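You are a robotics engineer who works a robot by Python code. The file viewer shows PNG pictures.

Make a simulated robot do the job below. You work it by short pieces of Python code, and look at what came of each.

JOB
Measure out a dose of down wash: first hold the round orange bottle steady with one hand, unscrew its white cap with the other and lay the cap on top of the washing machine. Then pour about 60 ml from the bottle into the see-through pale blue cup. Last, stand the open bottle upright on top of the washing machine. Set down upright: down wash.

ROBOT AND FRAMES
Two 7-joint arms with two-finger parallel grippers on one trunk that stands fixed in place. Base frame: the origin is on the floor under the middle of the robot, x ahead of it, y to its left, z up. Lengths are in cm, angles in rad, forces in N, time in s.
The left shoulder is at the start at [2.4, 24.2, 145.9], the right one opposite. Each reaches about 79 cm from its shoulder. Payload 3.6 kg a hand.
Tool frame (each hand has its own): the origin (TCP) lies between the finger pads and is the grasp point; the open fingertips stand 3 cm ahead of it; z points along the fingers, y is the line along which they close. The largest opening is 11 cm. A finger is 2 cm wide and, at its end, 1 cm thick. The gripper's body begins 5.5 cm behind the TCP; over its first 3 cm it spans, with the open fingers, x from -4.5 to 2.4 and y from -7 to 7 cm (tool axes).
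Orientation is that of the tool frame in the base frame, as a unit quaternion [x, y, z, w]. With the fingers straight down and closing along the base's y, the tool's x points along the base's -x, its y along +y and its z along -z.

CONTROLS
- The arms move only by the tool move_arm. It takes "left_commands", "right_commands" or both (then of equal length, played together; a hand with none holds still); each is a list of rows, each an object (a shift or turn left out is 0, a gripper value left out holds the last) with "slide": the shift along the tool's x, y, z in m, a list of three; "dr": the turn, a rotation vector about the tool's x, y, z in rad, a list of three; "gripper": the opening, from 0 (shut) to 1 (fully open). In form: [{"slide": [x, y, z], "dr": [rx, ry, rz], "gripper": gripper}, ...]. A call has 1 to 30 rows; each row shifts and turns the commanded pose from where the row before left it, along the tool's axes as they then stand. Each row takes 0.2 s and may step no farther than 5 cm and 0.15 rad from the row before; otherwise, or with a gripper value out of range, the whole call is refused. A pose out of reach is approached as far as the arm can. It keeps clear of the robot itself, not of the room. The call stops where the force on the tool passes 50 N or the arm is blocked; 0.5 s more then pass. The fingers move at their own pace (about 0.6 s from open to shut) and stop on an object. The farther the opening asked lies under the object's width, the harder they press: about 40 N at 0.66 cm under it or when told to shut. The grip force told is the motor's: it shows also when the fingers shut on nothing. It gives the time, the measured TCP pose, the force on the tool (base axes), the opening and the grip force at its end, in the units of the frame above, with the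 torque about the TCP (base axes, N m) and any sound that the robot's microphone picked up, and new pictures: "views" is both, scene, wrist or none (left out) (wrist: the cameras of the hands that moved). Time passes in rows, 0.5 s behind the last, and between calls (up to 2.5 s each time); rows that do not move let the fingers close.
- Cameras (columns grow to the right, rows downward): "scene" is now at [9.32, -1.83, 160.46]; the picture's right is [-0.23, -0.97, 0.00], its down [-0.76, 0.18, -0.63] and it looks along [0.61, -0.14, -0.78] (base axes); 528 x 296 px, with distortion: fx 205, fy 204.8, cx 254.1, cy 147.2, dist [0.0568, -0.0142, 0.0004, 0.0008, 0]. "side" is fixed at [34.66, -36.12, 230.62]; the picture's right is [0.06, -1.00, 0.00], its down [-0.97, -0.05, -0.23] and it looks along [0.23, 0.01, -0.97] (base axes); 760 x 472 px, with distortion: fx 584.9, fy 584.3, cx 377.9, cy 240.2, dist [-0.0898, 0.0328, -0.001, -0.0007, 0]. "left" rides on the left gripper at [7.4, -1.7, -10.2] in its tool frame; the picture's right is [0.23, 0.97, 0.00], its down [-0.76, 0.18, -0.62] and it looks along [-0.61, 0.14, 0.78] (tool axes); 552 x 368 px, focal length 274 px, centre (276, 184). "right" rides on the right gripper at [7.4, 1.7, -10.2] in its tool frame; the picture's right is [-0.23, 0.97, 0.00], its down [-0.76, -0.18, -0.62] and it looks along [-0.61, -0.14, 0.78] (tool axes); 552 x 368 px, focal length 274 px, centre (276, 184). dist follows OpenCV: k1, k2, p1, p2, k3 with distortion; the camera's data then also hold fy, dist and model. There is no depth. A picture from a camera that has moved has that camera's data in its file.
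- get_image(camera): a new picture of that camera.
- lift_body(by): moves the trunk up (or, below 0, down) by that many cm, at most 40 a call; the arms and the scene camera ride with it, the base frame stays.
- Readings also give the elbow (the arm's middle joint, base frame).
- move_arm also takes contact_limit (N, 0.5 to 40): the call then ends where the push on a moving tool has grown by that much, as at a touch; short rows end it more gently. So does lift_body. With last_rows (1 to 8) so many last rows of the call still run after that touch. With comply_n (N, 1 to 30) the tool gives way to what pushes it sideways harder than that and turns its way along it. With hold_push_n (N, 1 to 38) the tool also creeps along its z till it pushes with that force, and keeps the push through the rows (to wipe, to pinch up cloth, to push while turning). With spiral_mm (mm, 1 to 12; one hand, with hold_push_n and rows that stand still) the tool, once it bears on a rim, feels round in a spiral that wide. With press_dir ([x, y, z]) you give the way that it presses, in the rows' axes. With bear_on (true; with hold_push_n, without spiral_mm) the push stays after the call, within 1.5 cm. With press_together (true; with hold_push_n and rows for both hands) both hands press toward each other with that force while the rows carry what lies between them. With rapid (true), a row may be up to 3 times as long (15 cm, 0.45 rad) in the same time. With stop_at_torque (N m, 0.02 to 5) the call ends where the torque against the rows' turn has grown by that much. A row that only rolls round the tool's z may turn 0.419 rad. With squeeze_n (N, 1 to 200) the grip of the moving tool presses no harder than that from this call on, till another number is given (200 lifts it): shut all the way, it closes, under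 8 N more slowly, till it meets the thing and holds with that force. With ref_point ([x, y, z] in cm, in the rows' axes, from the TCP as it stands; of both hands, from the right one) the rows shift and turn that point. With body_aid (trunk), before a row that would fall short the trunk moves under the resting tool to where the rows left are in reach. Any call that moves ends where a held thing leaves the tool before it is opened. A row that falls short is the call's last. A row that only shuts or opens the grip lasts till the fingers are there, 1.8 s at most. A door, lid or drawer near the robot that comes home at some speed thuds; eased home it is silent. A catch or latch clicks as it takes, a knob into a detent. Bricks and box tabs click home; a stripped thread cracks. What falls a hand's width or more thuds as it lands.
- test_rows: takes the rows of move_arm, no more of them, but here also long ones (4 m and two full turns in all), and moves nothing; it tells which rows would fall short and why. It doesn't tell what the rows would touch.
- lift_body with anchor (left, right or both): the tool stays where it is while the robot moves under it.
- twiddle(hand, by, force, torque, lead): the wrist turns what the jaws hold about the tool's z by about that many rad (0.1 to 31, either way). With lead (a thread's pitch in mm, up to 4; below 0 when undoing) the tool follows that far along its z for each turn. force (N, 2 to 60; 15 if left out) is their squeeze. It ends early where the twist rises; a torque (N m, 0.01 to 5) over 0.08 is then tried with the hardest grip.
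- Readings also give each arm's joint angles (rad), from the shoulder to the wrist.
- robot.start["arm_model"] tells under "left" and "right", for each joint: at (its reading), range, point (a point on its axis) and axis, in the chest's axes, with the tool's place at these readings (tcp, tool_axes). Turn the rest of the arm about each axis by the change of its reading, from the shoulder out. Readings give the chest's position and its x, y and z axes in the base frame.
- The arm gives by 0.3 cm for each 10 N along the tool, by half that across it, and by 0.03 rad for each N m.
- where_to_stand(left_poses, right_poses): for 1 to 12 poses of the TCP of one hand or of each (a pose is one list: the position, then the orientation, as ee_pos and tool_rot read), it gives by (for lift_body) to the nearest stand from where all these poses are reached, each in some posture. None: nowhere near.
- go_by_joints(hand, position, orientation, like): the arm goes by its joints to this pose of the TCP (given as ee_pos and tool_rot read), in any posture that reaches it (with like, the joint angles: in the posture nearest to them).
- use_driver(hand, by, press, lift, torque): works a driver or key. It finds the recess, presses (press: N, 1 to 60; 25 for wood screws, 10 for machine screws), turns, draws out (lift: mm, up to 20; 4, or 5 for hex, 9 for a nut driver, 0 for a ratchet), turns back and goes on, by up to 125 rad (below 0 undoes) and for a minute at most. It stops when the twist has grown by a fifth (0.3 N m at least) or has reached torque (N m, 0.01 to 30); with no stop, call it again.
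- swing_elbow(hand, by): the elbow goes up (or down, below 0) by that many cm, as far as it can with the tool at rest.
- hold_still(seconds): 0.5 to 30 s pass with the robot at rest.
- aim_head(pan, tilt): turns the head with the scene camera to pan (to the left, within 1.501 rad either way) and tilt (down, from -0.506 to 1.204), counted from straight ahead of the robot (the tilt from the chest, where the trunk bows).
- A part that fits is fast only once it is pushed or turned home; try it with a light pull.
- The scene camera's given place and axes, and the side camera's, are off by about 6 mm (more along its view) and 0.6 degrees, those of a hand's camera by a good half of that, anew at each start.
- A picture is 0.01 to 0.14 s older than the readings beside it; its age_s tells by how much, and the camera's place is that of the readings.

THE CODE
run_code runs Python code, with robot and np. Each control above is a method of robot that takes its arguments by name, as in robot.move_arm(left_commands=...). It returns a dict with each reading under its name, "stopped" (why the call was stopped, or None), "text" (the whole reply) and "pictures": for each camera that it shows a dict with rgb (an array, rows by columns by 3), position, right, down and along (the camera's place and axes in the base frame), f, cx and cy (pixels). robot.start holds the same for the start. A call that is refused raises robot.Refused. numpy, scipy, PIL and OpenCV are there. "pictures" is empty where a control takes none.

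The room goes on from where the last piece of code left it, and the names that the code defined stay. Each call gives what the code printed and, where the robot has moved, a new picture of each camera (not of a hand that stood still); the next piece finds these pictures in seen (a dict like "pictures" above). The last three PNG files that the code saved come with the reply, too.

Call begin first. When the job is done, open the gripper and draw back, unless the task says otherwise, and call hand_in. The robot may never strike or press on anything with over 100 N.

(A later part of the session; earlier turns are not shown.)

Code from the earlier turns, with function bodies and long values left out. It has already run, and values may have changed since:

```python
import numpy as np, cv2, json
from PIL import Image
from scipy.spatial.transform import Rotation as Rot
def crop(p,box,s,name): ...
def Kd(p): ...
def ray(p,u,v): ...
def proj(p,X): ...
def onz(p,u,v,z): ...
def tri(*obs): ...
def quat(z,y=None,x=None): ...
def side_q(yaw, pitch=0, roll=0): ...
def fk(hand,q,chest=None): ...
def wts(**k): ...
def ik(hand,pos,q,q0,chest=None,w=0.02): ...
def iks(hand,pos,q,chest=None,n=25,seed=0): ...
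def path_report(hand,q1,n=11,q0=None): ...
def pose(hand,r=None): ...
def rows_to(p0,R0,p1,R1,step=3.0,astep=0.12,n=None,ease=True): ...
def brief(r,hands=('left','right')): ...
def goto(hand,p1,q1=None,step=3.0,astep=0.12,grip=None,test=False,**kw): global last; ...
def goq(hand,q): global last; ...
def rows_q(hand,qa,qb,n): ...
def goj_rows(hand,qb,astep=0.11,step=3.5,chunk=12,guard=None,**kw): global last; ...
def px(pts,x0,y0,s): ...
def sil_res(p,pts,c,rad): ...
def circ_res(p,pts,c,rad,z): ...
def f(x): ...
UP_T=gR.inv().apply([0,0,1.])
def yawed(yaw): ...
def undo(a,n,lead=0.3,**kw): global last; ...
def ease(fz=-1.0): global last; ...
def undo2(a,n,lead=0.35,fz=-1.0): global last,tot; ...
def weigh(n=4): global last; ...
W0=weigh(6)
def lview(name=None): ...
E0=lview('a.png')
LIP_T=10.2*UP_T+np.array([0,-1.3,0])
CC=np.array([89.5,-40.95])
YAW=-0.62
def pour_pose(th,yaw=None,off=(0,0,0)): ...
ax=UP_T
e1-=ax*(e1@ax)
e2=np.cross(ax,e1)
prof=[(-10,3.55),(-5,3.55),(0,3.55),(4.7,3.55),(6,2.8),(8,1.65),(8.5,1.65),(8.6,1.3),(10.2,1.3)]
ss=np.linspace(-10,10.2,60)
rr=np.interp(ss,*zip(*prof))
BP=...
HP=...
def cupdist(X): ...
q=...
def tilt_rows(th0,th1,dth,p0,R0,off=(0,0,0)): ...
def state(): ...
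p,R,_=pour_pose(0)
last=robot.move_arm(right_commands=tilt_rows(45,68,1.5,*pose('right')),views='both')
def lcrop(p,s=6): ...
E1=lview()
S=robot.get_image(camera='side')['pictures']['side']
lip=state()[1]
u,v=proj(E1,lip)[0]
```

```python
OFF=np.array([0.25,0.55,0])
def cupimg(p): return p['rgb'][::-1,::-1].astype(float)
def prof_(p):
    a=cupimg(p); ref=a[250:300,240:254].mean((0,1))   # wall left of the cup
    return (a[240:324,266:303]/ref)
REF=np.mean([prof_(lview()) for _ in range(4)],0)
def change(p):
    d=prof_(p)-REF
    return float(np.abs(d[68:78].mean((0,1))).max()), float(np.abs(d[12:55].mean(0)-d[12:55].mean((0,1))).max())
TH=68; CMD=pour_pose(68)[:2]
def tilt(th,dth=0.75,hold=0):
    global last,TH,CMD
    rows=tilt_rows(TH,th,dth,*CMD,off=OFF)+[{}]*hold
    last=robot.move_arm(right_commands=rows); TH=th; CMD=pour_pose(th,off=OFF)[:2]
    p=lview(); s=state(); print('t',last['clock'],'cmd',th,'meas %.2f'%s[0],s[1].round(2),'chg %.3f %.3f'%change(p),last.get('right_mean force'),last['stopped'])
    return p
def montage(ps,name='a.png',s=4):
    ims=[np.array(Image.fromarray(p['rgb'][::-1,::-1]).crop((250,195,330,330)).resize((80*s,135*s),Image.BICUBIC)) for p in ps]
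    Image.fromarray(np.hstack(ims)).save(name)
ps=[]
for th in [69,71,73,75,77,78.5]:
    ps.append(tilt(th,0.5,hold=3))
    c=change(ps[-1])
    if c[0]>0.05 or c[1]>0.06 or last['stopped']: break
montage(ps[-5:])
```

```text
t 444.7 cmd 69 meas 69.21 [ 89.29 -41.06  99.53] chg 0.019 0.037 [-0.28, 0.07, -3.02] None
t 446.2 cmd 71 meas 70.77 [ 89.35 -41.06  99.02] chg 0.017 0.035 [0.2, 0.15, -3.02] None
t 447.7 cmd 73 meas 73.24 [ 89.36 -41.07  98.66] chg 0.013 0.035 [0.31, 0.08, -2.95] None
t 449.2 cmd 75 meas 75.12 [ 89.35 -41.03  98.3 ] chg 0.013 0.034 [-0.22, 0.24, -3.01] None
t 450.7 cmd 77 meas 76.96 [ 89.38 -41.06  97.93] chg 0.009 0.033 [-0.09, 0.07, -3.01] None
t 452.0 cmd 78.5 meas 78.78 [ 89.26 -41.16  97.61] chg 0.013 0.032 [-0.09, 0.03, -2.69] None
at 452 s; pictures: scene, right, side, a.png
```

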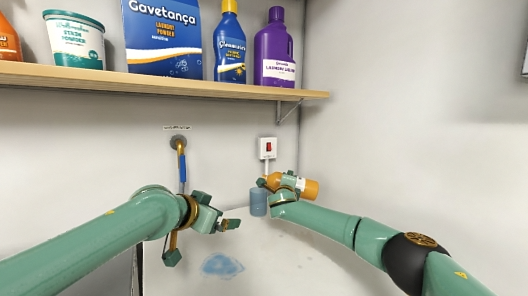

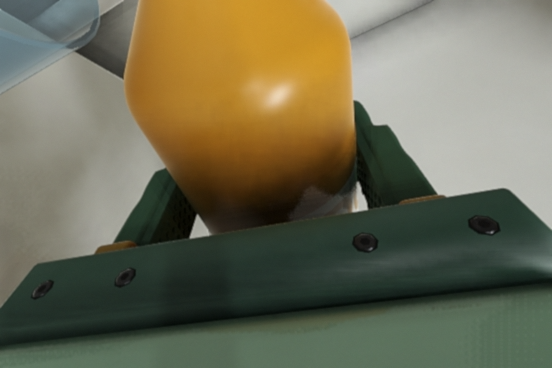

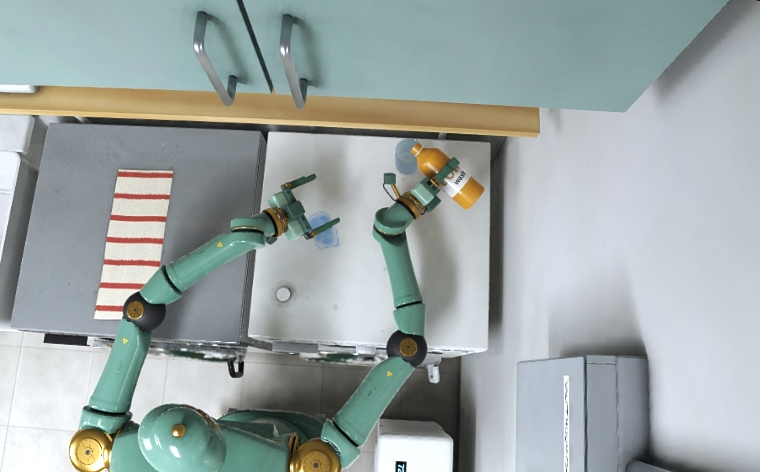

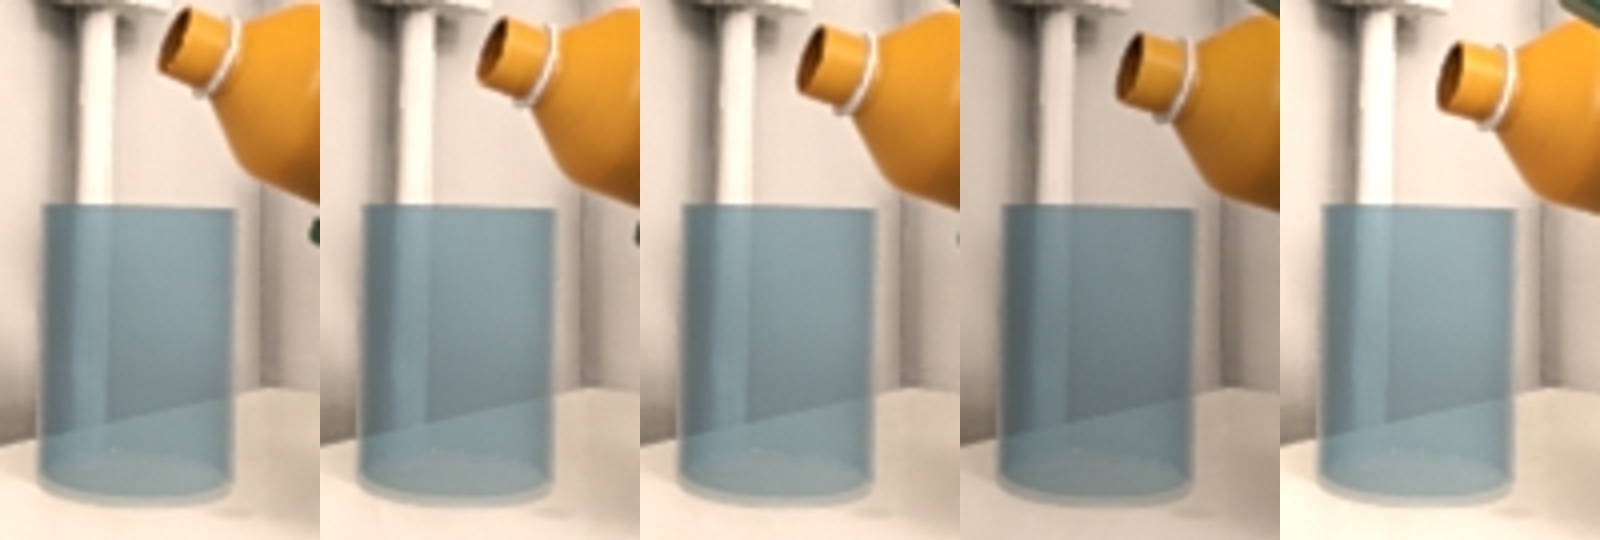

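```python
ps=[]
for th in np.arange(79.25,86.1,0.75):
    ps.append(tilt(float(th),0.4,hold=5))
    c=change(ps[-1])
    if c[0]>0.04 or c[1]>0.055 or last['stopped']: break
montage(ps[-5:])
```

```text
t 453.5 cmd 79.25 meas 79.33 [ 89.12 -41.2   97.34] chg 0.008 0.031 [0.06, -0.39, -3.17] None
t 455.0 cmd 80.0 meas 80.13 [ 89.18 -41.19  97.25] chg 0.008 0.031 [-0.02, 0.04, -3.02] None
t 456.5 cmd 80.75 meas 80.96 [ 89.34 -41.09  97.23] chg 0.007 0.031 [0.04, 0.02, -3.11] None
t 458.0 cmd 81.5 meas 81.47 [ 89.19 -40.94  97.31] chg 0.007 0.031 [-0.03, 0.0, -3.16] None
t 459.5 cmd 82.25 meas 82.31 [ 89.2  -40.99  97.28] chg 0.012 0.029 [-0.01, -0.17, -2.97] None
t 461.0 cmd 83.0 meas 83.07 [ 89.36 -41.02  97.1 ] chg 0.007 0.030 [0.09, 0.01, -3.1] None
t 462.5 cmd 83.75 meas 83.72 [ 89.37 -41.2   97.2 ] chg 0.009 0.029 [-0.14, -0.04, -3.19] None
t 464.0 cmd 84.5 meas 84.41 [ 89.37 -40.83  97.19] chg 0.011 0.015 [0.07, -0.15, -2.84] None
t 465.8 cmd 85.25 meas 85.37 [ 89.3  -40.98  97.11] chg 0.006 0.030 [0.02, -0.06, -2.69] None
t 467.6 cmd 86.0 meas 86.09 [ 89.25 -41.01  97.09] chg 0.005 0.030 [-0.05, -0.1, -2.81] None
at 468 s; pictures: scene, right, side, a.png
```

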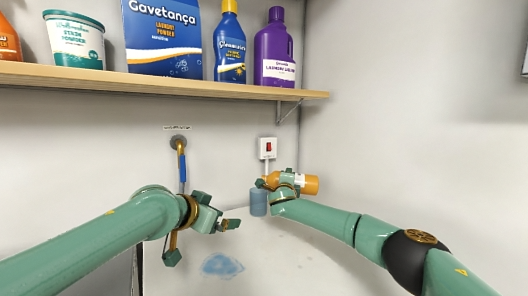

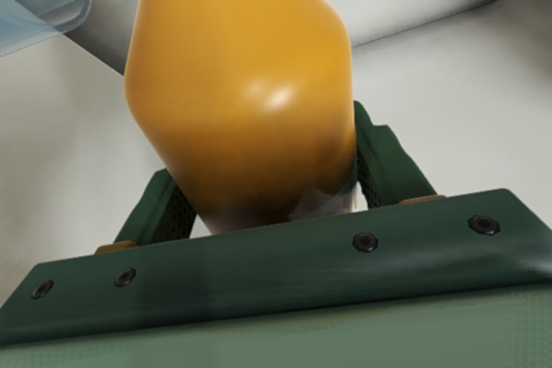

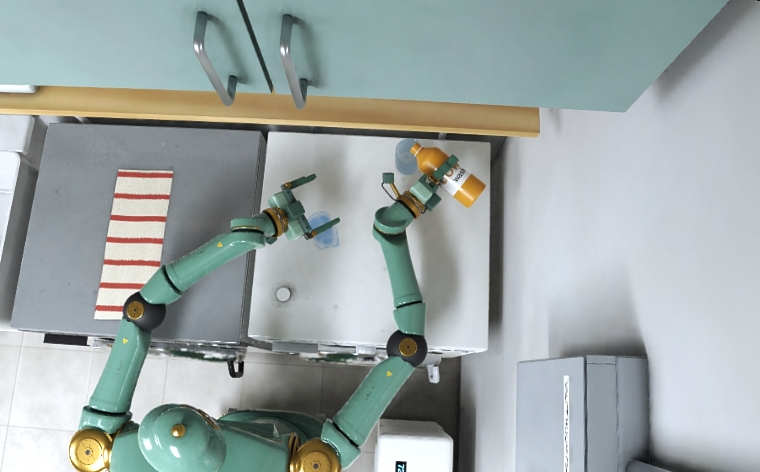

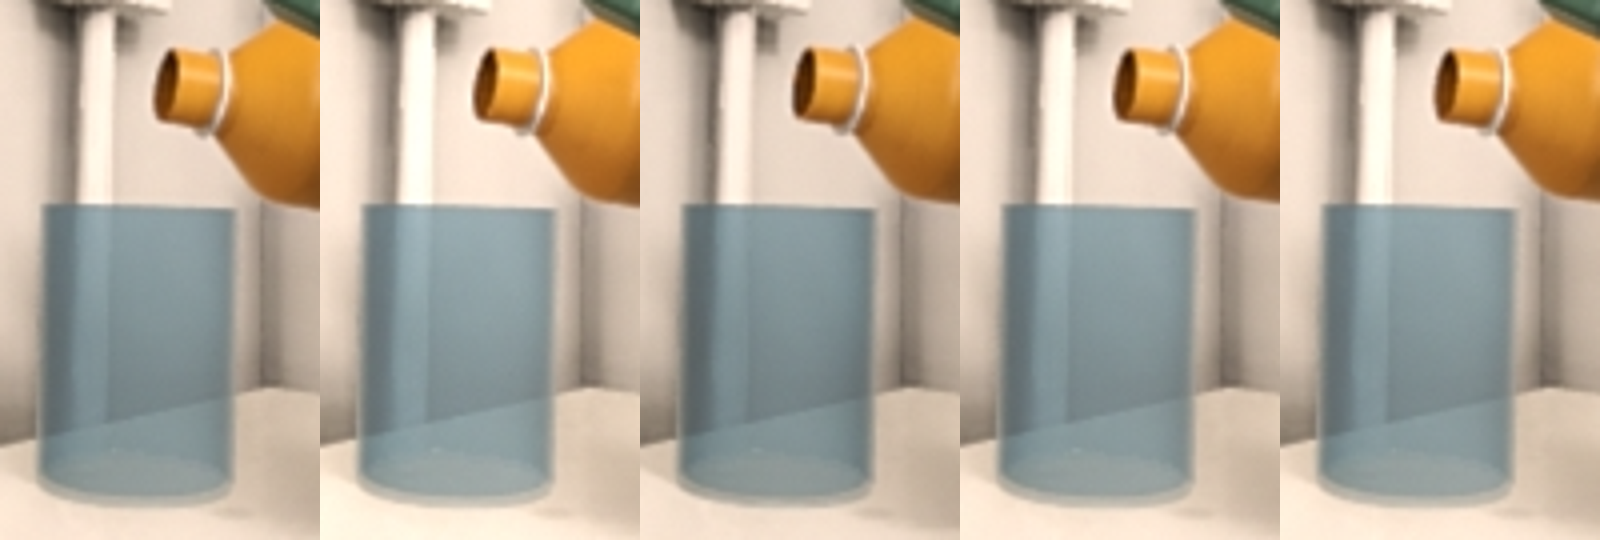

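```python
last=robot.hold_still(seconds=10); print(last['right_mean force'],last['right_joint angles'])
ps=[lview()]; print(change(ps[0]))
if change(ps[0])[0]<0.04 and -last['right_mean force'][2]>W0-0.15:
  for th in np.arange(86.5,90.6,0.5):
    ps.append(tilt(float(th),0.25,hold=6))
    c=change(ps[-1])
    if c[0]>0.035 or c[1]>0.055 or last['stopped']: break
montage(ps[-5:])
```

```text
[0.07, -0.03, -2.91] [1.906, 0.703, -1.564, 0.986, 0.295, -1.178, -2.717]
(0.005774978147668203, 0.029059563507444708)
t 482.4 cmd 86.5 meas 86.54 [ 89.38 -41.01  97.12] chg 0.006 0.028 [-0.09, 0.03, -2.99] None
t 484.1 cmd 87.0 meas 87.22 [ 89.26 -41.22  97.18] chg 0.007 0.030 [0.16, -0.1, -2.82] None
t 485.8 cmd 87.5 meas 87.58 [ 89.31 -40.99  96.99] chg 0.008 0.030 [-0.21, -0.05, -3.0] None
t 487.5 cmd 88.0 meas 87.95 [ 89.34 -40.98  96.92] chg 0.014 0.018 [0.03, 0.12, -3.16] None
t 489.2 cmd 88.5 meas 88.53 [ 89.41 -40.9   97.13] chg 0.006 0.031 [0.01, 0.08, -3.07] None
t 490.9 cmd 89.0 meas 89.25 [ 89.5  -41.04  96.98] chg 0.004 0.028 [-0.16, -0.26, -2.88] None
t 492.6 cmd 89.5 meas 89.68 [ 89.29 -41.05  96.99] chg 0.005 0.030 [0.03, -0.05, -3.09] None
t 494.3 cmd 90.0 meas 90.16 [ 89.37 -40.99  97.14] chg 0.013 0.031 [0.02, -0.22, -3.14] None
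t 496.0 cmd 90.5 meas 90.52 [ 89.41 -40.99  97.08] chg 0.006 0.031 [0.29, 0.34, -3.05] None
at 496 s; pictures: scene, right, side, a.png
```

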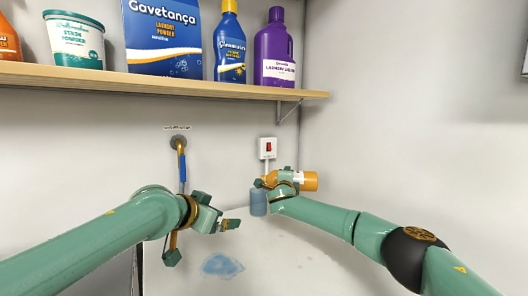

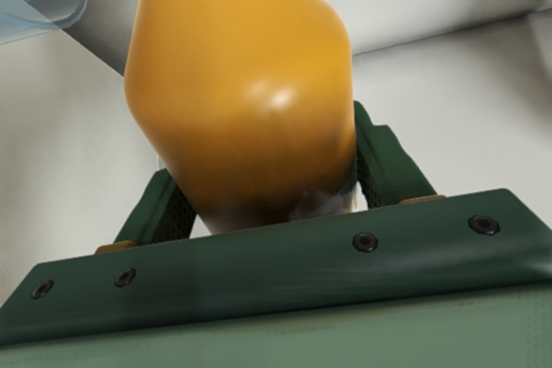

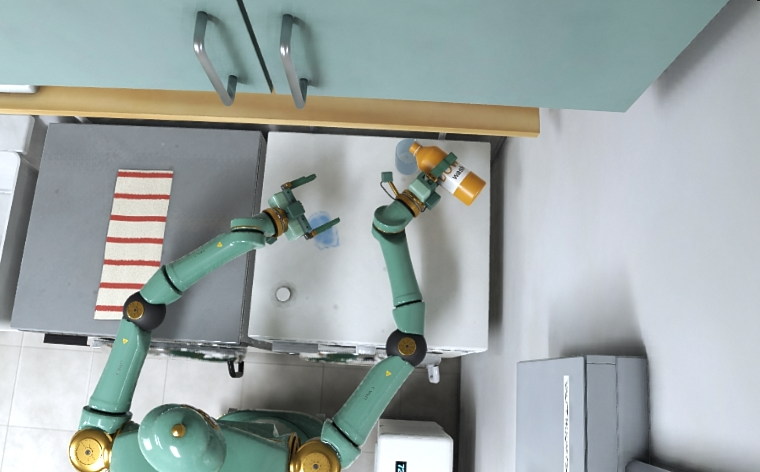

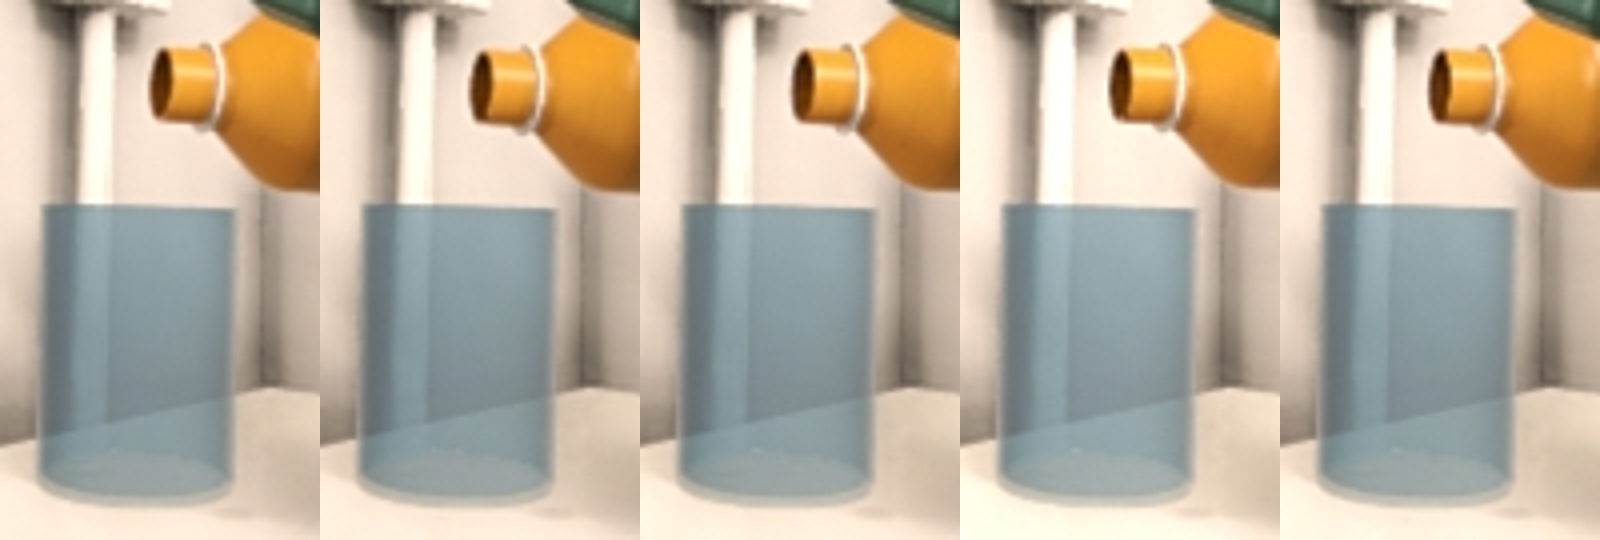

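```python
ps=[lview()]; print(change(ps[0]))
if change(ps[0])[0]<0.035:
  for th in np.arange(91,96.1,0.5):
    ps.append(tilt(float(th),0.25,hold=6))
    c=change(ps[-1])
    if c[0]>0.035 or c[1]>0.055 or last['stopped']: break
montage(ps[-5:]); print(last['right_joint angles'])
```

```text
(0.004604694700948985, 0.03183971476065456)
t 497.7 cmd 91.0 meas 91.01 [ 89.48 -40.96  97.03] chg 0.004 0.031 [0.08, -0.21, -2.94] None
t 499.4 cmd 91.5 meas 91.44 [ 89.52 -40.97  96.95] chg 0.007 0.031 [0.03, -0.25, -3.1] None
t 501.1 cmd 92.0 meas 92.35 [ 89.46 -40.85  96.9 ] chg 0.198 0.091 [0.18, -0.03, -2.59] None
[1.932, 0.695, -1.59, 0.979, 0.305, -1.18, -2.822]
at 501 s; pictures: scene, side, a.png
```

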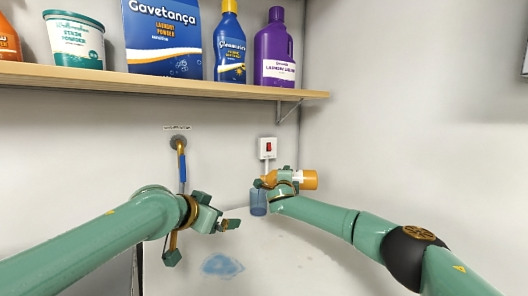

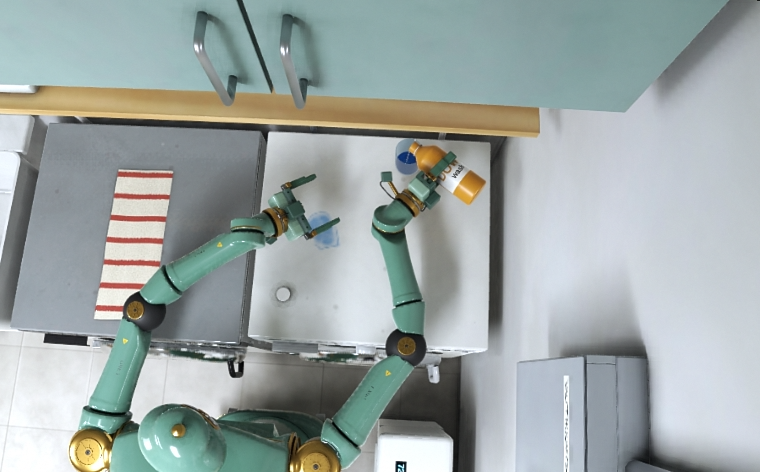

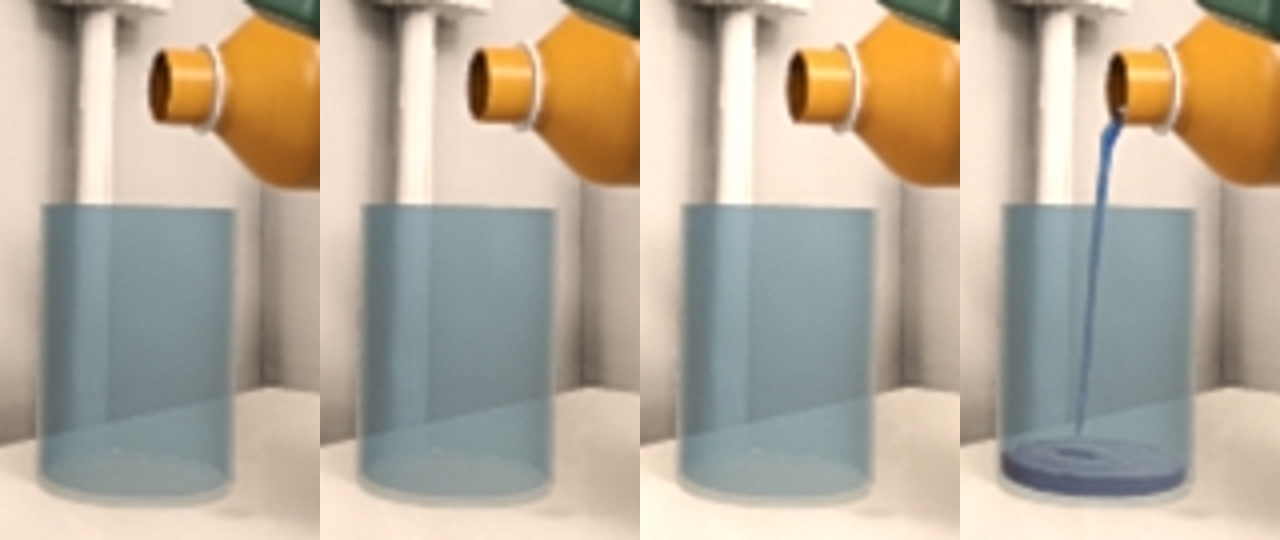

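```python
pa=lview()
pb=tilt(87,2.5,hold=3)
last=robot.hold_still(seconds=3)
pc=lview(); montage([pa,pb,pc],s=6)
W1=weigh(2); print('poured g',(W0-W1)/9.81*1000)
```

```text
t 505.5 cmd 87 meas 87.27 [ 89.56 -41.09  96.89] chg 0.278 0.031 [-0.2, -0.33, -2.2] None
Fz [-2.62 -2.63] mean [ 0.03   0.01  -2.625]
poured g 34.4886170574244
at 569 s; pictures: scene, right, side, a.png
```

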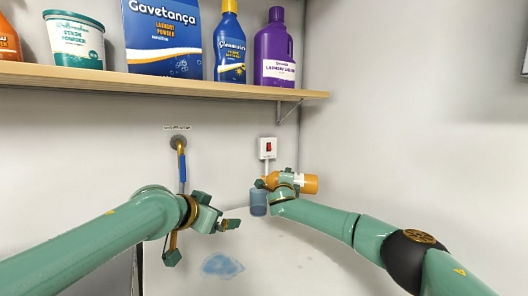

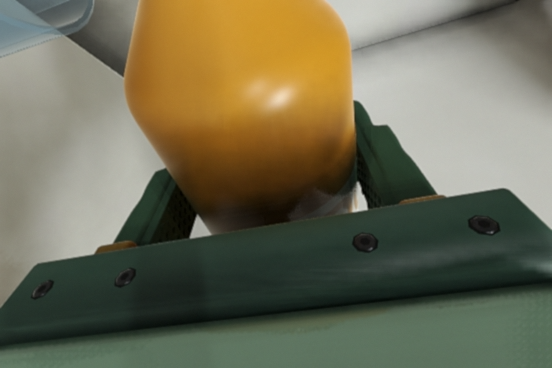

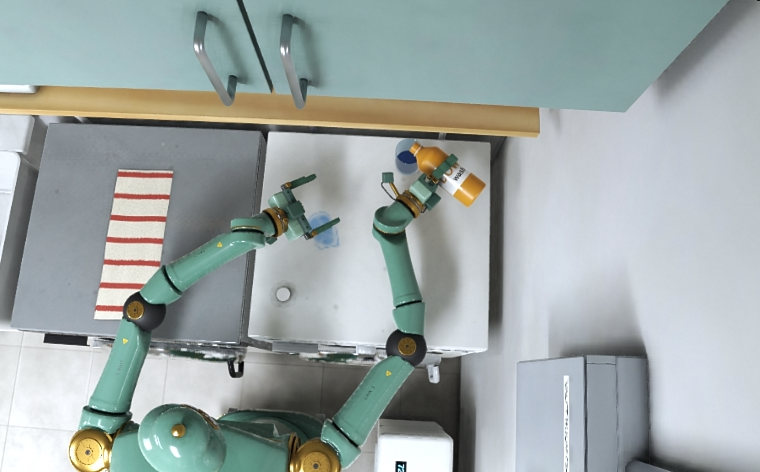

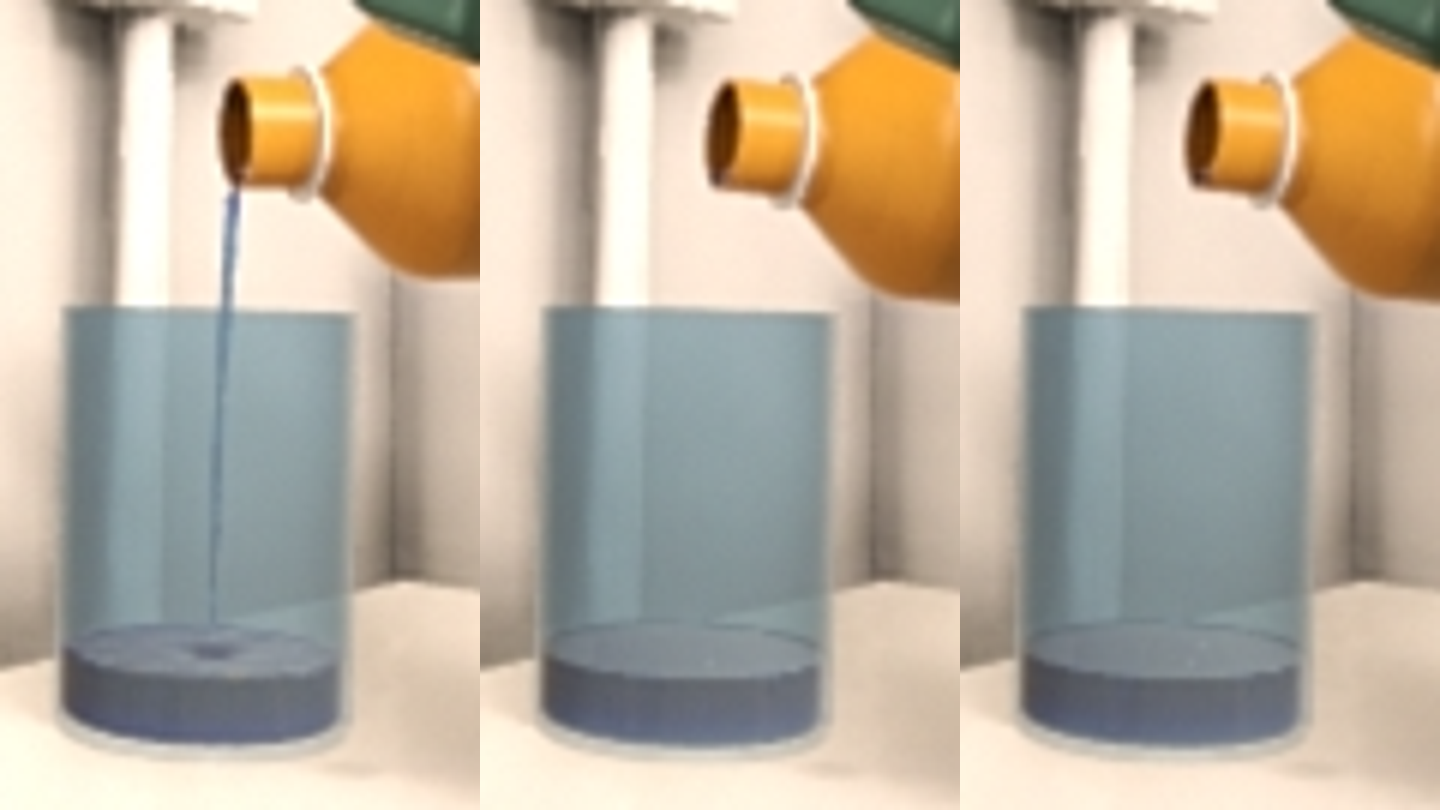

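```python
pts=lambda L_:[(551-u,367-v) for u,v in px(L_,250,195,6)]
cam=np.array(pc['position']); vd=CC-cam[:2]; vd/=np.linalg.norm(vd)
def zat(p,u,v,off):
    o,r=ray(p,u,v); t=((CC+vd*off-o[:2])@vd)/(r[:2]@vd); return o[2]+t*r[2]
# liquid radius from its side edges
(ul,vl),(ur,vr)=pts([(1023-960,690),(1301-960,690)])
def lat(u,v):
    o,r=ray(pc,u,v); n=np.array([-r[1],r[0]]);n/=np.linalg.norm(n); return (CC-o[:2])@n
RL=abs(lat(ul,vl)-lat(ur,vr))/2; print('r',RL,lat(ul,vl),lat(ur,vr))
(u0,v0),(u1,v1),(u2,v2)=pts([(203,743),(203,678),(203,620)])
zb=zat(pc,u0,v0,-RL); zn=zat(pc,u1,v1,-RL); zf=zat(pc,u2,v2,RL); print(zb,zn,zf,'ml',np.pi*RL**2*(zn-zb),np.pi*RL**2*(zf-zb))
for p in (pa,pc):
    a=cupimg(p)[285:324,270:280].mean(1); print(np.c_[np.arange(285,324),a,(a[:,1]-a[:,0])/a[:,1]].round(2)[8:])
```

```text
r 3.0601819596316866 -2.9173134111449306 3.2030505081184426
85.76743126975094 86.9894152959775 87.0510279307457 ml 35.95091122811739 37.763562061142004
[[293.   137.   154.6  159.2    0.11]
 [294.   136.8  154.1  158.7    0.11]
 [295.   136.6  154.1  158.3    0.11]
 [296.   136.9  154.7  158.8    0.12]
 [297.   137.9  155.1  160.     0.11]
 [298.   137.1  153.1  160.6    0.1 ]
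 [299.   119.8  132.9  143.8    0.1 ]
 [300.   123.1  132.8  145.1    0.07]
 [301.   127.8  135.9  147.     0.06]
 [302.   127.8  135.   145.8    0.05]
 [303.   129.4  136.5  146.3    0.05]
 [304.   129.5  136.7  145.4    0.05]
 [305.   130.3  136.7  144.8    0.05]
 [306.   129.4  135.1  142.4    0.04]
 [307.   105.3  109.7  116.9    0.04]
 [308.    91.7   96.3  102.7    0.05]
 [309.    90.5   95.3  102.     0.05]
 [310.    91.6   96.7  104.2    0.05]
 [311.    91.3   96.   104.6    0.05]
 [312.    91.3   95.8  106.4    0.05]
 [313.    91.4   96.2  110.     0.05]
 [314.    91.2   96.3  114.1    0.05]
 [315.    91.4   96.5  119.     0.05]
 [316.    89.5   94.4  117.9    0.05]
 [317.    98.6  101.6  119.     0.03]
 [318.   153.2  152.4  157.    -0.01]
 [319.   210.2  205.5  198.7   -0.02]
 [320.   218.3  210.4  196.8   -0.04]
 [321.   233.9  222.6  205.2   -0.05]
 [322.   253.2  241.3  220.8   -0.05]
 [323.   254.9  244.3  222.2   -0.04]]
[[293.   129.3  145.5  149.8    0.11]
 [294.   129.2  145.7  149.8    0.11]
 [295.   128.4  145.3  149.4    0.12]
 [296.   128.6  145.3  149.9    0.11]
 [297.   128.4  144.8  149.6    0.11]
 [298.   121.6  136.3  141.9    0.11]
 [299.   120.2  132.5  138.     0.09]
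 [300.   123.9  134.   140.1    0.08]
 [301.   124.2  132.6  139.2    0.06]
 [302.   123.2  131.4  137.8    0.06]
 [303.   122.6  131.2  137.2    0.07]
 [304.   122.   130.5  136.9    0.07]
 [305.   122.8  131.2  138.3    0.06]
 [306.   122.5  130.2  137.9    0.06]
 [307.   104.8  111.   119.2    0.06]
 [308.    89.4   94.1  102.7    0.05]
 [309.    89.    92.9  101.7    0.04]
 [310.    90.7   94.6  104.5    0.04]
 [311.    89.8   93.7  104.5    0.04]
 [312.    90.2   93.9  106.7    0.04]
 [313.    90.6   94.5  109.6    0.04]
 [314.    90.7   96.   113.7    0.06]
 [315.    91.9   98.7  118.2    0.07]
 [316.    94.1  101.8  121.     0.08]
 [317.   102.3  108.8  123.5    0.06]
 [318.   139.1  141.7  146.6    0.02]
 [319.   190.7  188.6  183.3   -0.01]
 [320.   204.8  197.6  185.3   -0.04]
 [321.   221.5  208.8  192.5   -0.06]
 [322.   245.7  228.6  209.    -0.07]
 [323.   252.5  233.   212.    -0.08]]
at 569 s; pictures: none, as the robot has not moved
```

```python
def level_row(p):
    g=cupimg(p)[:,270:280,1].mean(1); dark=np.median(g[310:316]); thr=dark*1.18
    for r_ in range(311,270,-1):
        if g[r_]>thr: return r_+(g[r_]-thr)/(g[r_]-g[r_+1]) if g[r_+1]<=thr else r_
    return 270
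def ml(p):
    row=level_row(p); z=zat(p,551-283.5,367-row,-RL); return z
Z1=ml(pc); A=np.pi*RL**2
def vol(p): return 35.5+(ml(p)-Z1)*A
print(Z1,vol(pa),vol(pb))
for i in range(5):
    r=robot.get_image(camera='left'); print(r.get('clock'),r['pictures']['left']['age_s'],vol(r['pictures']['left']))
print(r.keys(), r['text'])
r=robot.move_arm(right_commands=[{}],views='wrist'); print(r['clock'],r['pictures'].keys())
r=robot.move_arm(right_commands=[{}]); print(r['clock'])
r=robot.move_arm(right_commands=[{}]); print(r['clock'])
```

```text
87.05948232979226 35.91221088587782 35.41779044451579
None 0.036 35.37010516408031
None 0.036 35.437989423541396
None 0.036 35.46847767839555
None 0.036 35.415055396224
None 0.036 35.52378904841672
dict_keys(['stopped', 'text', 'taken', 'pictures']) taken
568.9 dict_keys(['right'])
569.2
569.5
at 570 s; pictures: scene, side
```

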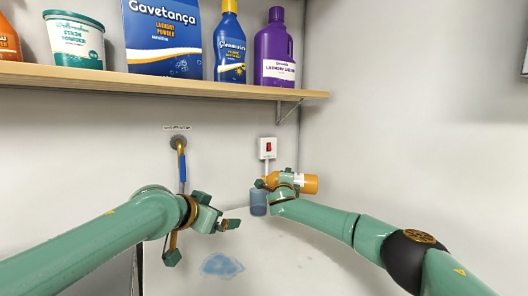

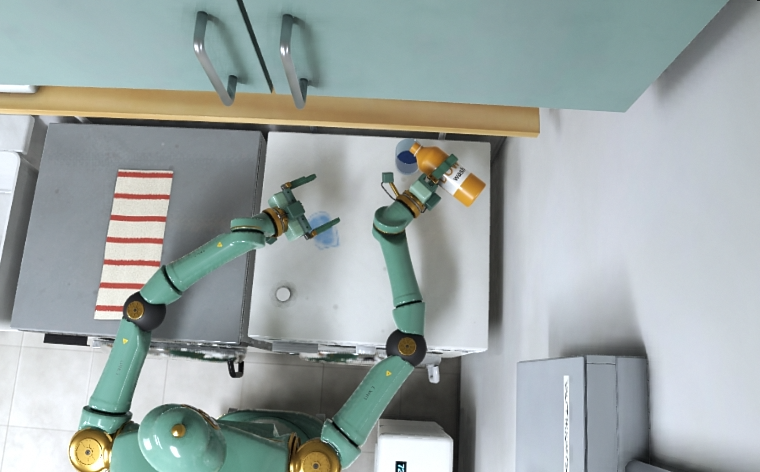

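```python
def tstep(th,dth,hold):
    global last,TH,CMD
    rows=(tilt_rows(TH,th,dth,*CMD,off=OFF) if th!=TH else [])+[{}]*hold
    last=robot.move_arm(right_commands=rows); TH=th; CMD=pour_pose(th,off=OFF)[:2]
    p=lview(); log.append((last['clock'],TH,state()[0],vol(p))); pics.append(p); return log[-1]
log=[];pics=[]
tstep(91,0.5,4)
since=0
for k in range(150):
    t,_,_,v=log[-1]
    rate=max(0,(v-log[-2][3])/(t-log[-2][0])) if len(log)>1 else 0
    if v+0.55*rate>=59.3 or last['stopped'] or TH>98: break
    slow=len(log)>3 and (v-log[-3][3])/(t-log[-3][0])<1.5
    if since>=3 and (slow or len(log)<=3) and v<57.5:
        tstep(TH+0.25,0.25,2); since=0
    elif since>=12 and v>=57.5: break
    else:
        tstep(TH,1,1); since+=1
tstep(TH-6,3,5); tstep(TH,1,8)
print(np.array(log)[-25:].round(2))
montage(pics[-6::1][:3]+pics[-2:],s=4)
```

```text
[[608.3   96.5   96.54  35.49]
 [609.    96.75  96.98  35.35]
 [609.3   96.75  96.98  35.26]
 [609.6   96.75  96.98  35.57]
 [609.9   96.75  96.98  35.58]
 [610.6   97.    96.98  35.46]
 [610.9   97.    96.98  35.54]
 [611.3   97.    96.98  35.45]
 [611.6   97.    96.98  35.52]
 [612.3   97.25  97.37  35.41]
 [612.6   97.25  97.37  35.65]
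 [612.9   97.25  97.37  35.73]
 [613.2   97.25  97.37  35.52]
 [613.9   97.5   97.37  35.7 ]
 [614.2   97.5   97.37  35.78]
 [614.5   97.5   97.37  35.67]
 [614.8   97.5   97.37  35.56]
 [615.5   97.75  98.01  35.71]
 [615.8   97.75  98.01  35.54]
 [616.1   97.75  97.8   35.51]
 [616.4   97.75  97.8   35.59]
 [617.1   98.    98.35  37.19]
 [617.7   98.    98.52  63.08]
 [619.5   92.    92.19  83.48]
 [621.5   92.    92.19  84.23]]
at 622 s; pictures: scene, right, side, a.png
```

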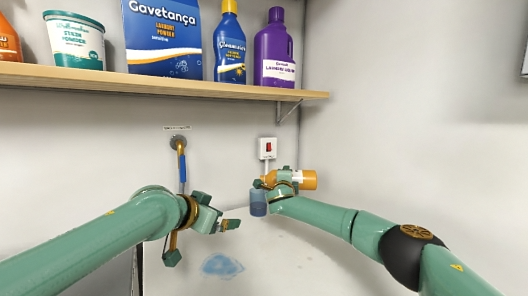

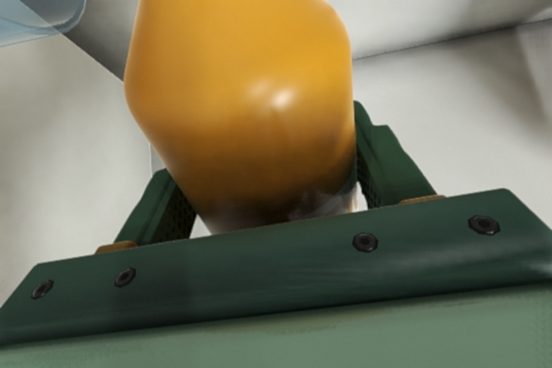

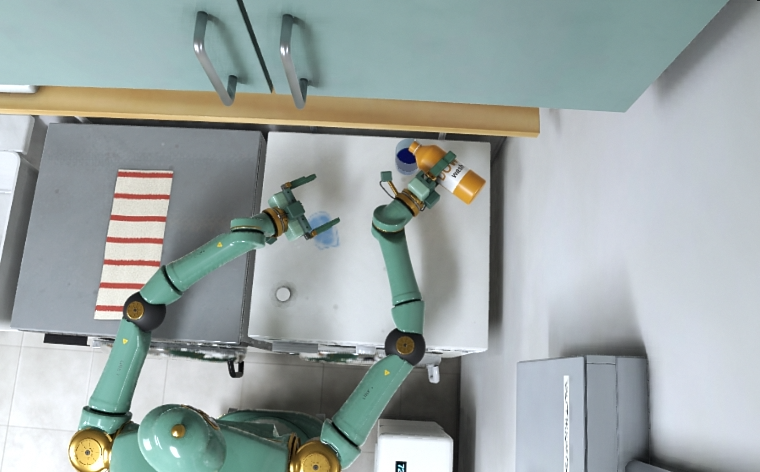

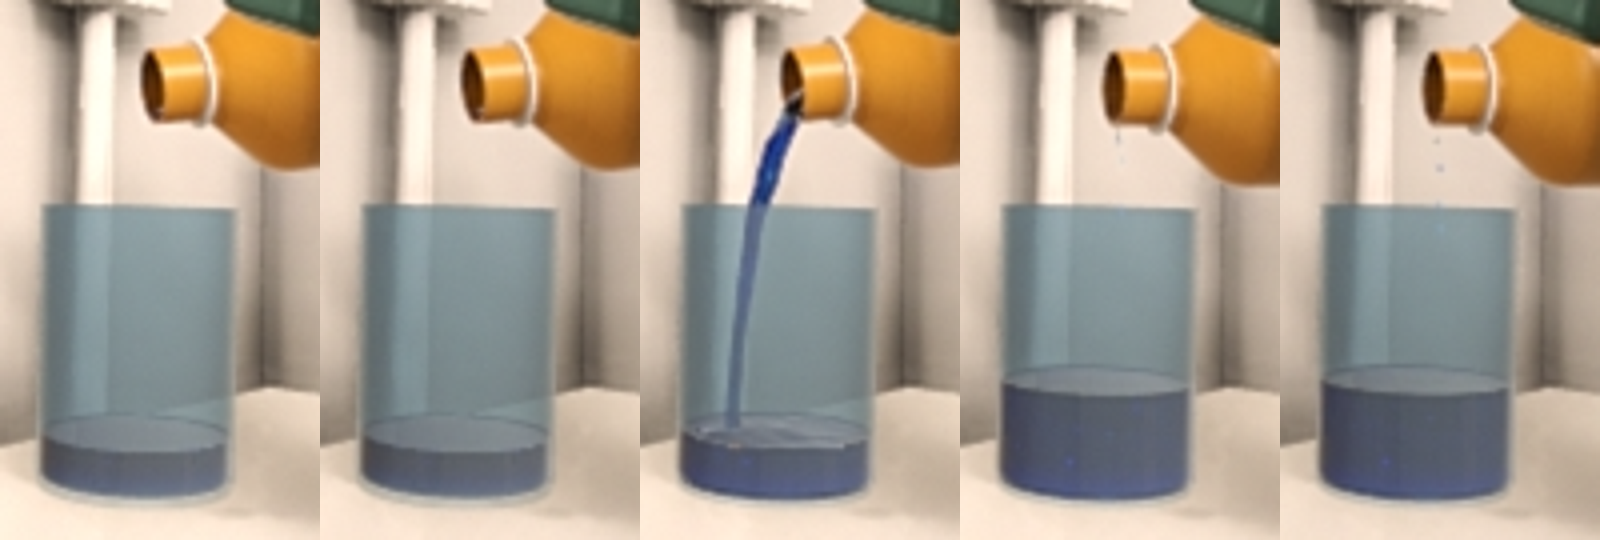

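```python
tstep(80,2,3); last=robot.hold_still(seconds=6)
p1=lview(); print(vol(p1))
W2=weigh(3); print('poured g',(W0-W2)/9.81*1000)
p2=lview('b.png'); print(vol(p2)); montage([p1,p2],s=6)
print(np.array(log)[:60].round(2).tolist())
```

```text
84.42898594222208
Fz [-2.03 -2.06 -2.05] mean [ 0.02   0.023 -2.047]
poured g 93.44206591913017
84.41568923298263
[[572.0, 91.0, 91.13, 35.41], [572.3, 91.0, 91.13, 35.47], [572.6, 91.0, 91.13, 35.5], [572.9, 91.0, 91.13, 35.65], [573.7, 91.25, 91.53, 35.74], [573.9, 91.25, 91.53, 35.32], [574.2, 91.25, 91.53, 35.55], [574.5, 91.25, 91.53, 35.66], [575.4, 91.5, 91.53, 35.41], [575.7, 91.5, 91.53, 35.51], [576.0, 91.5, 91.53, 35.67], [576.3, 91.5, 91.53, 35.73], [577.0, 91.75, 92.0, 35.54], [577.3, 91.75, 92.0, 35.61], [577.6, 91.75, 92.0, 35.4], [577.9, 91.75, 92.0, 35.59], [578.6, 92.0, 91.86, 35.63], [578.9, 92.0, 92.11, 35.42], [579.2, 92.0, 92.11, 35.44], [579.5, 92.0, 92.11, 35.59], [580.2, 92.25, 92.51, 35.56], [580.5, 92.25, 92.51, 35.64], [580.8, 92.25, 92.51, 35.61], [581.1, 92.25, 92.51, 35.56], [581.8, 92.5, 92.51, 35.44], [582.1, 92.5, 92.51, 35.45], [582.4, 92.5, 92.51, 35.68], [582.7, 92.5, 92.51, 35.55], [583.4, 92.75, 92.97, 35.43], [583.7, 92.75, 92.97, 35.57], [584.0, 92.75, 92.97, 35.38], [584.3, 92.75, 92.97, 35.54], [585.0, 93.0, 92.97, 35.35], [585.3, 93.0, 92.97, 35.4], [585.6, 93.0, 92.97, 35.55], [585.9, 93.0, 92.97, 35.68], [586.6, 93.25, 93.19, 35.6], [586.9, 93.25, 93.19, 35.56], [587.2, 93.25, 93.19, 35.43], [587.5, 93.25, 93.19, 35.65], [588.2, 93.5, 93.85, 35.63], [588.5, 93.5, 93.85, 35.77], [588.8, 93.5, 93.85, 35.58], [589.1, 93.5, 93.85, 35.62], [589.8, 93.75, 93.85, 35.61], [590.1, 93.75, 93.85, 35.56], [590.4, 93.75, 93.85, 35.54], [590.7, 93.75, 93.85, 35.51], [591.4, 94.0, 94.28, 35.39], [591.7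, 94.0, 94.28, 35.26], [592.0, 94.0, 94.28, 35.48], [592.3, 94.0, 94.28, 35.33], [593.0, 94.25, 94.28, 35.7], [593.3, 94.25, 94.28, 35.4], [593.6, 94.25, 94.28, 35.66], [593.9, 94.25, 94.28, 35.65], [594.6, 94.5, 94.68, 35.76], [594.9, 94.5, 94.68, 35.65], [595.2, 94.5, 94.68, 35.55], [595.5, 94.5, 94.68, 35.79]]
at 720 s; pictures: scene, right, side, b.png, a.png
```

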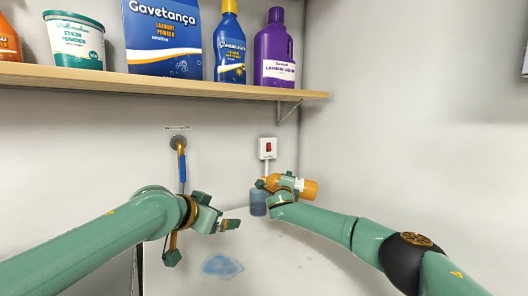

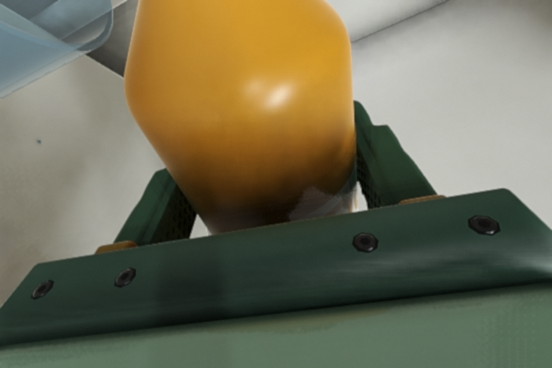

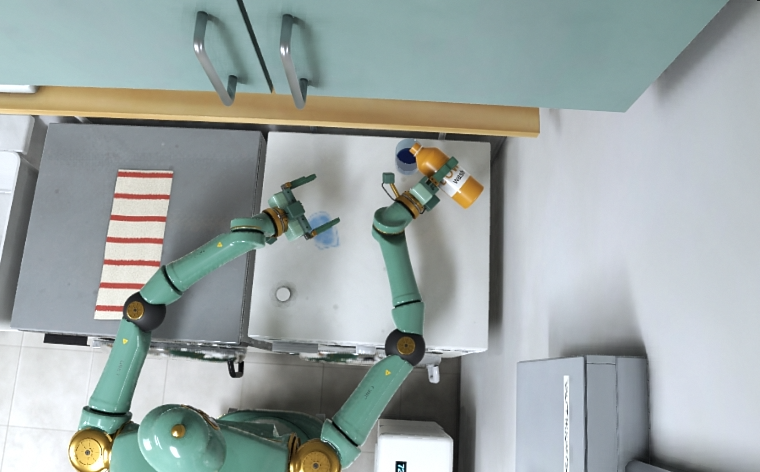

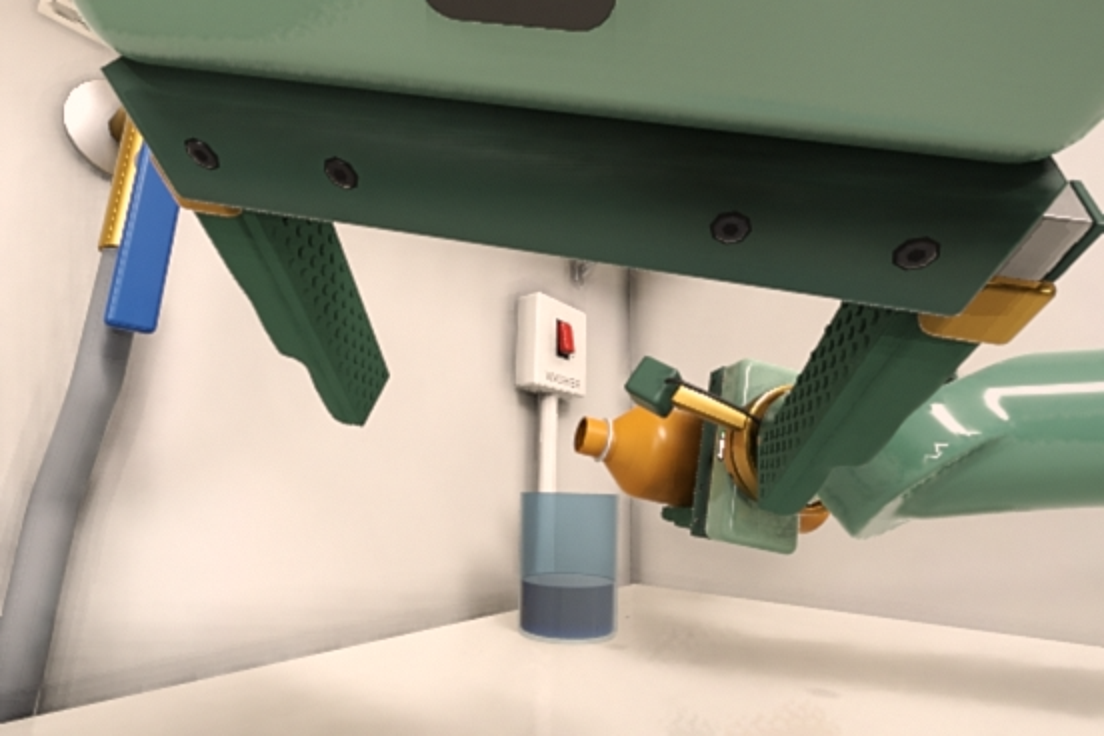

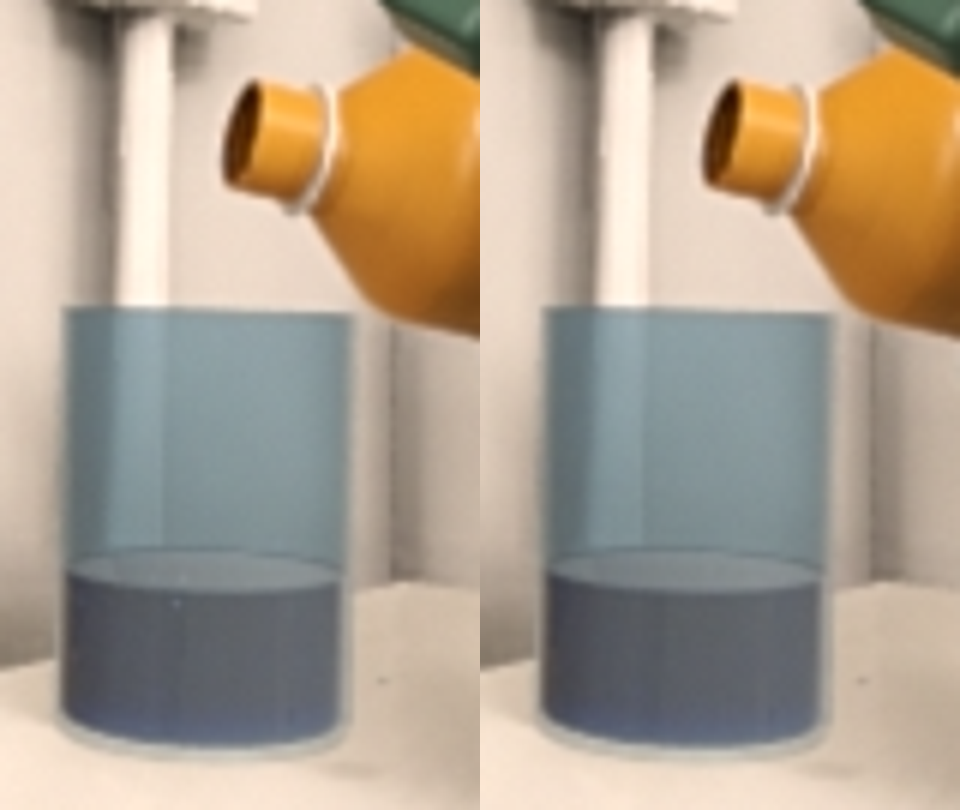

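```python
rows=tilt_rows(80,0,3,*CMD,off=OFF)
last=robot.move_arm(right_commands=rows+[{},{}]); brief(last,('right',)); print(state())
p3=lview(); print(vol(p3))
LV=pose('left')
goto('left',[66,4,106],Rot.from_quat(side_q(-0.92,0.45,np.pi+0.2)),step=2.0)
BQ=yawed(-0.1); BXY=np.array([63.5,-24.5])
goto('right',[72,-40,98.5],yawed(-0.35),step=1.5,astep=0.06)
goto('right',[*BXY,98.3],BQ,step=1.5,astep=0.06)
```

```text
t 725.9 stopped None chest [13.0, -0.02, 100.12]
  right [83.89, -48.62, 98.62] [0.705, -0.225, 0.64, 0.208] F [-0.3, 0.7, -1.4] [-0.14, -0.43, -2.38] T [0.0, 0.01, 0.01] w 6.98 38.4 
     q [1.758, 0.693, -1.147, 1.007, 0.271, -1.077, -1.592] elb [40.45, -42.38, 95.96]
(np.float64(0.5908945007840574), array([ 84.651, -47.459, 108.813]))
84.40029227665852
t 729.8 stopped None chest [12.74, -0.03, 100.46]
  left [66.04, 4.0, 106.26] [0.452, 0.718, -0.185, 0.496] F [0.0, 0.2, -0.8] None T [0.0, -0.01, 0.04] w 10.97 0.0 
     q [2.217, 0.658, -1.485, 1.702, 1.812, -0.81, 0.258] elb [40.04, 40.95, 107.77]
t 732.6 stopped None chest [12.78, -0.03, 100.43]
  right [72.04, -39.97, 98.44] [0.729, -0.131, 0.662, 0.12] F [0.4, 0.0, -1.5] None T [-0.01, -0.01, 0.01] w 6.98 38.3 
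     q [1.552, 1.059, -1.065, 1.855, 0.454, -1.332, -1.48] elb [31.19, -50.23, 94.57]
t 736.1 stopped None chest [12.95, 0.05, 100.27]
  right [63.49, -24.49, 98.39] [0.743, -0.041, 0.668, 0.031] F [-0.3, 0.6, -2.3] None T [-0.01, 0.03, -0.03] w 6.98 37.7 
     q [1.531, 0.963, -1.075, 2.299, 0.599, -1.686, -1.34] elb [34.09, -48.37, 92.83]
at 736 s; pictures: scene, right, left, side
```

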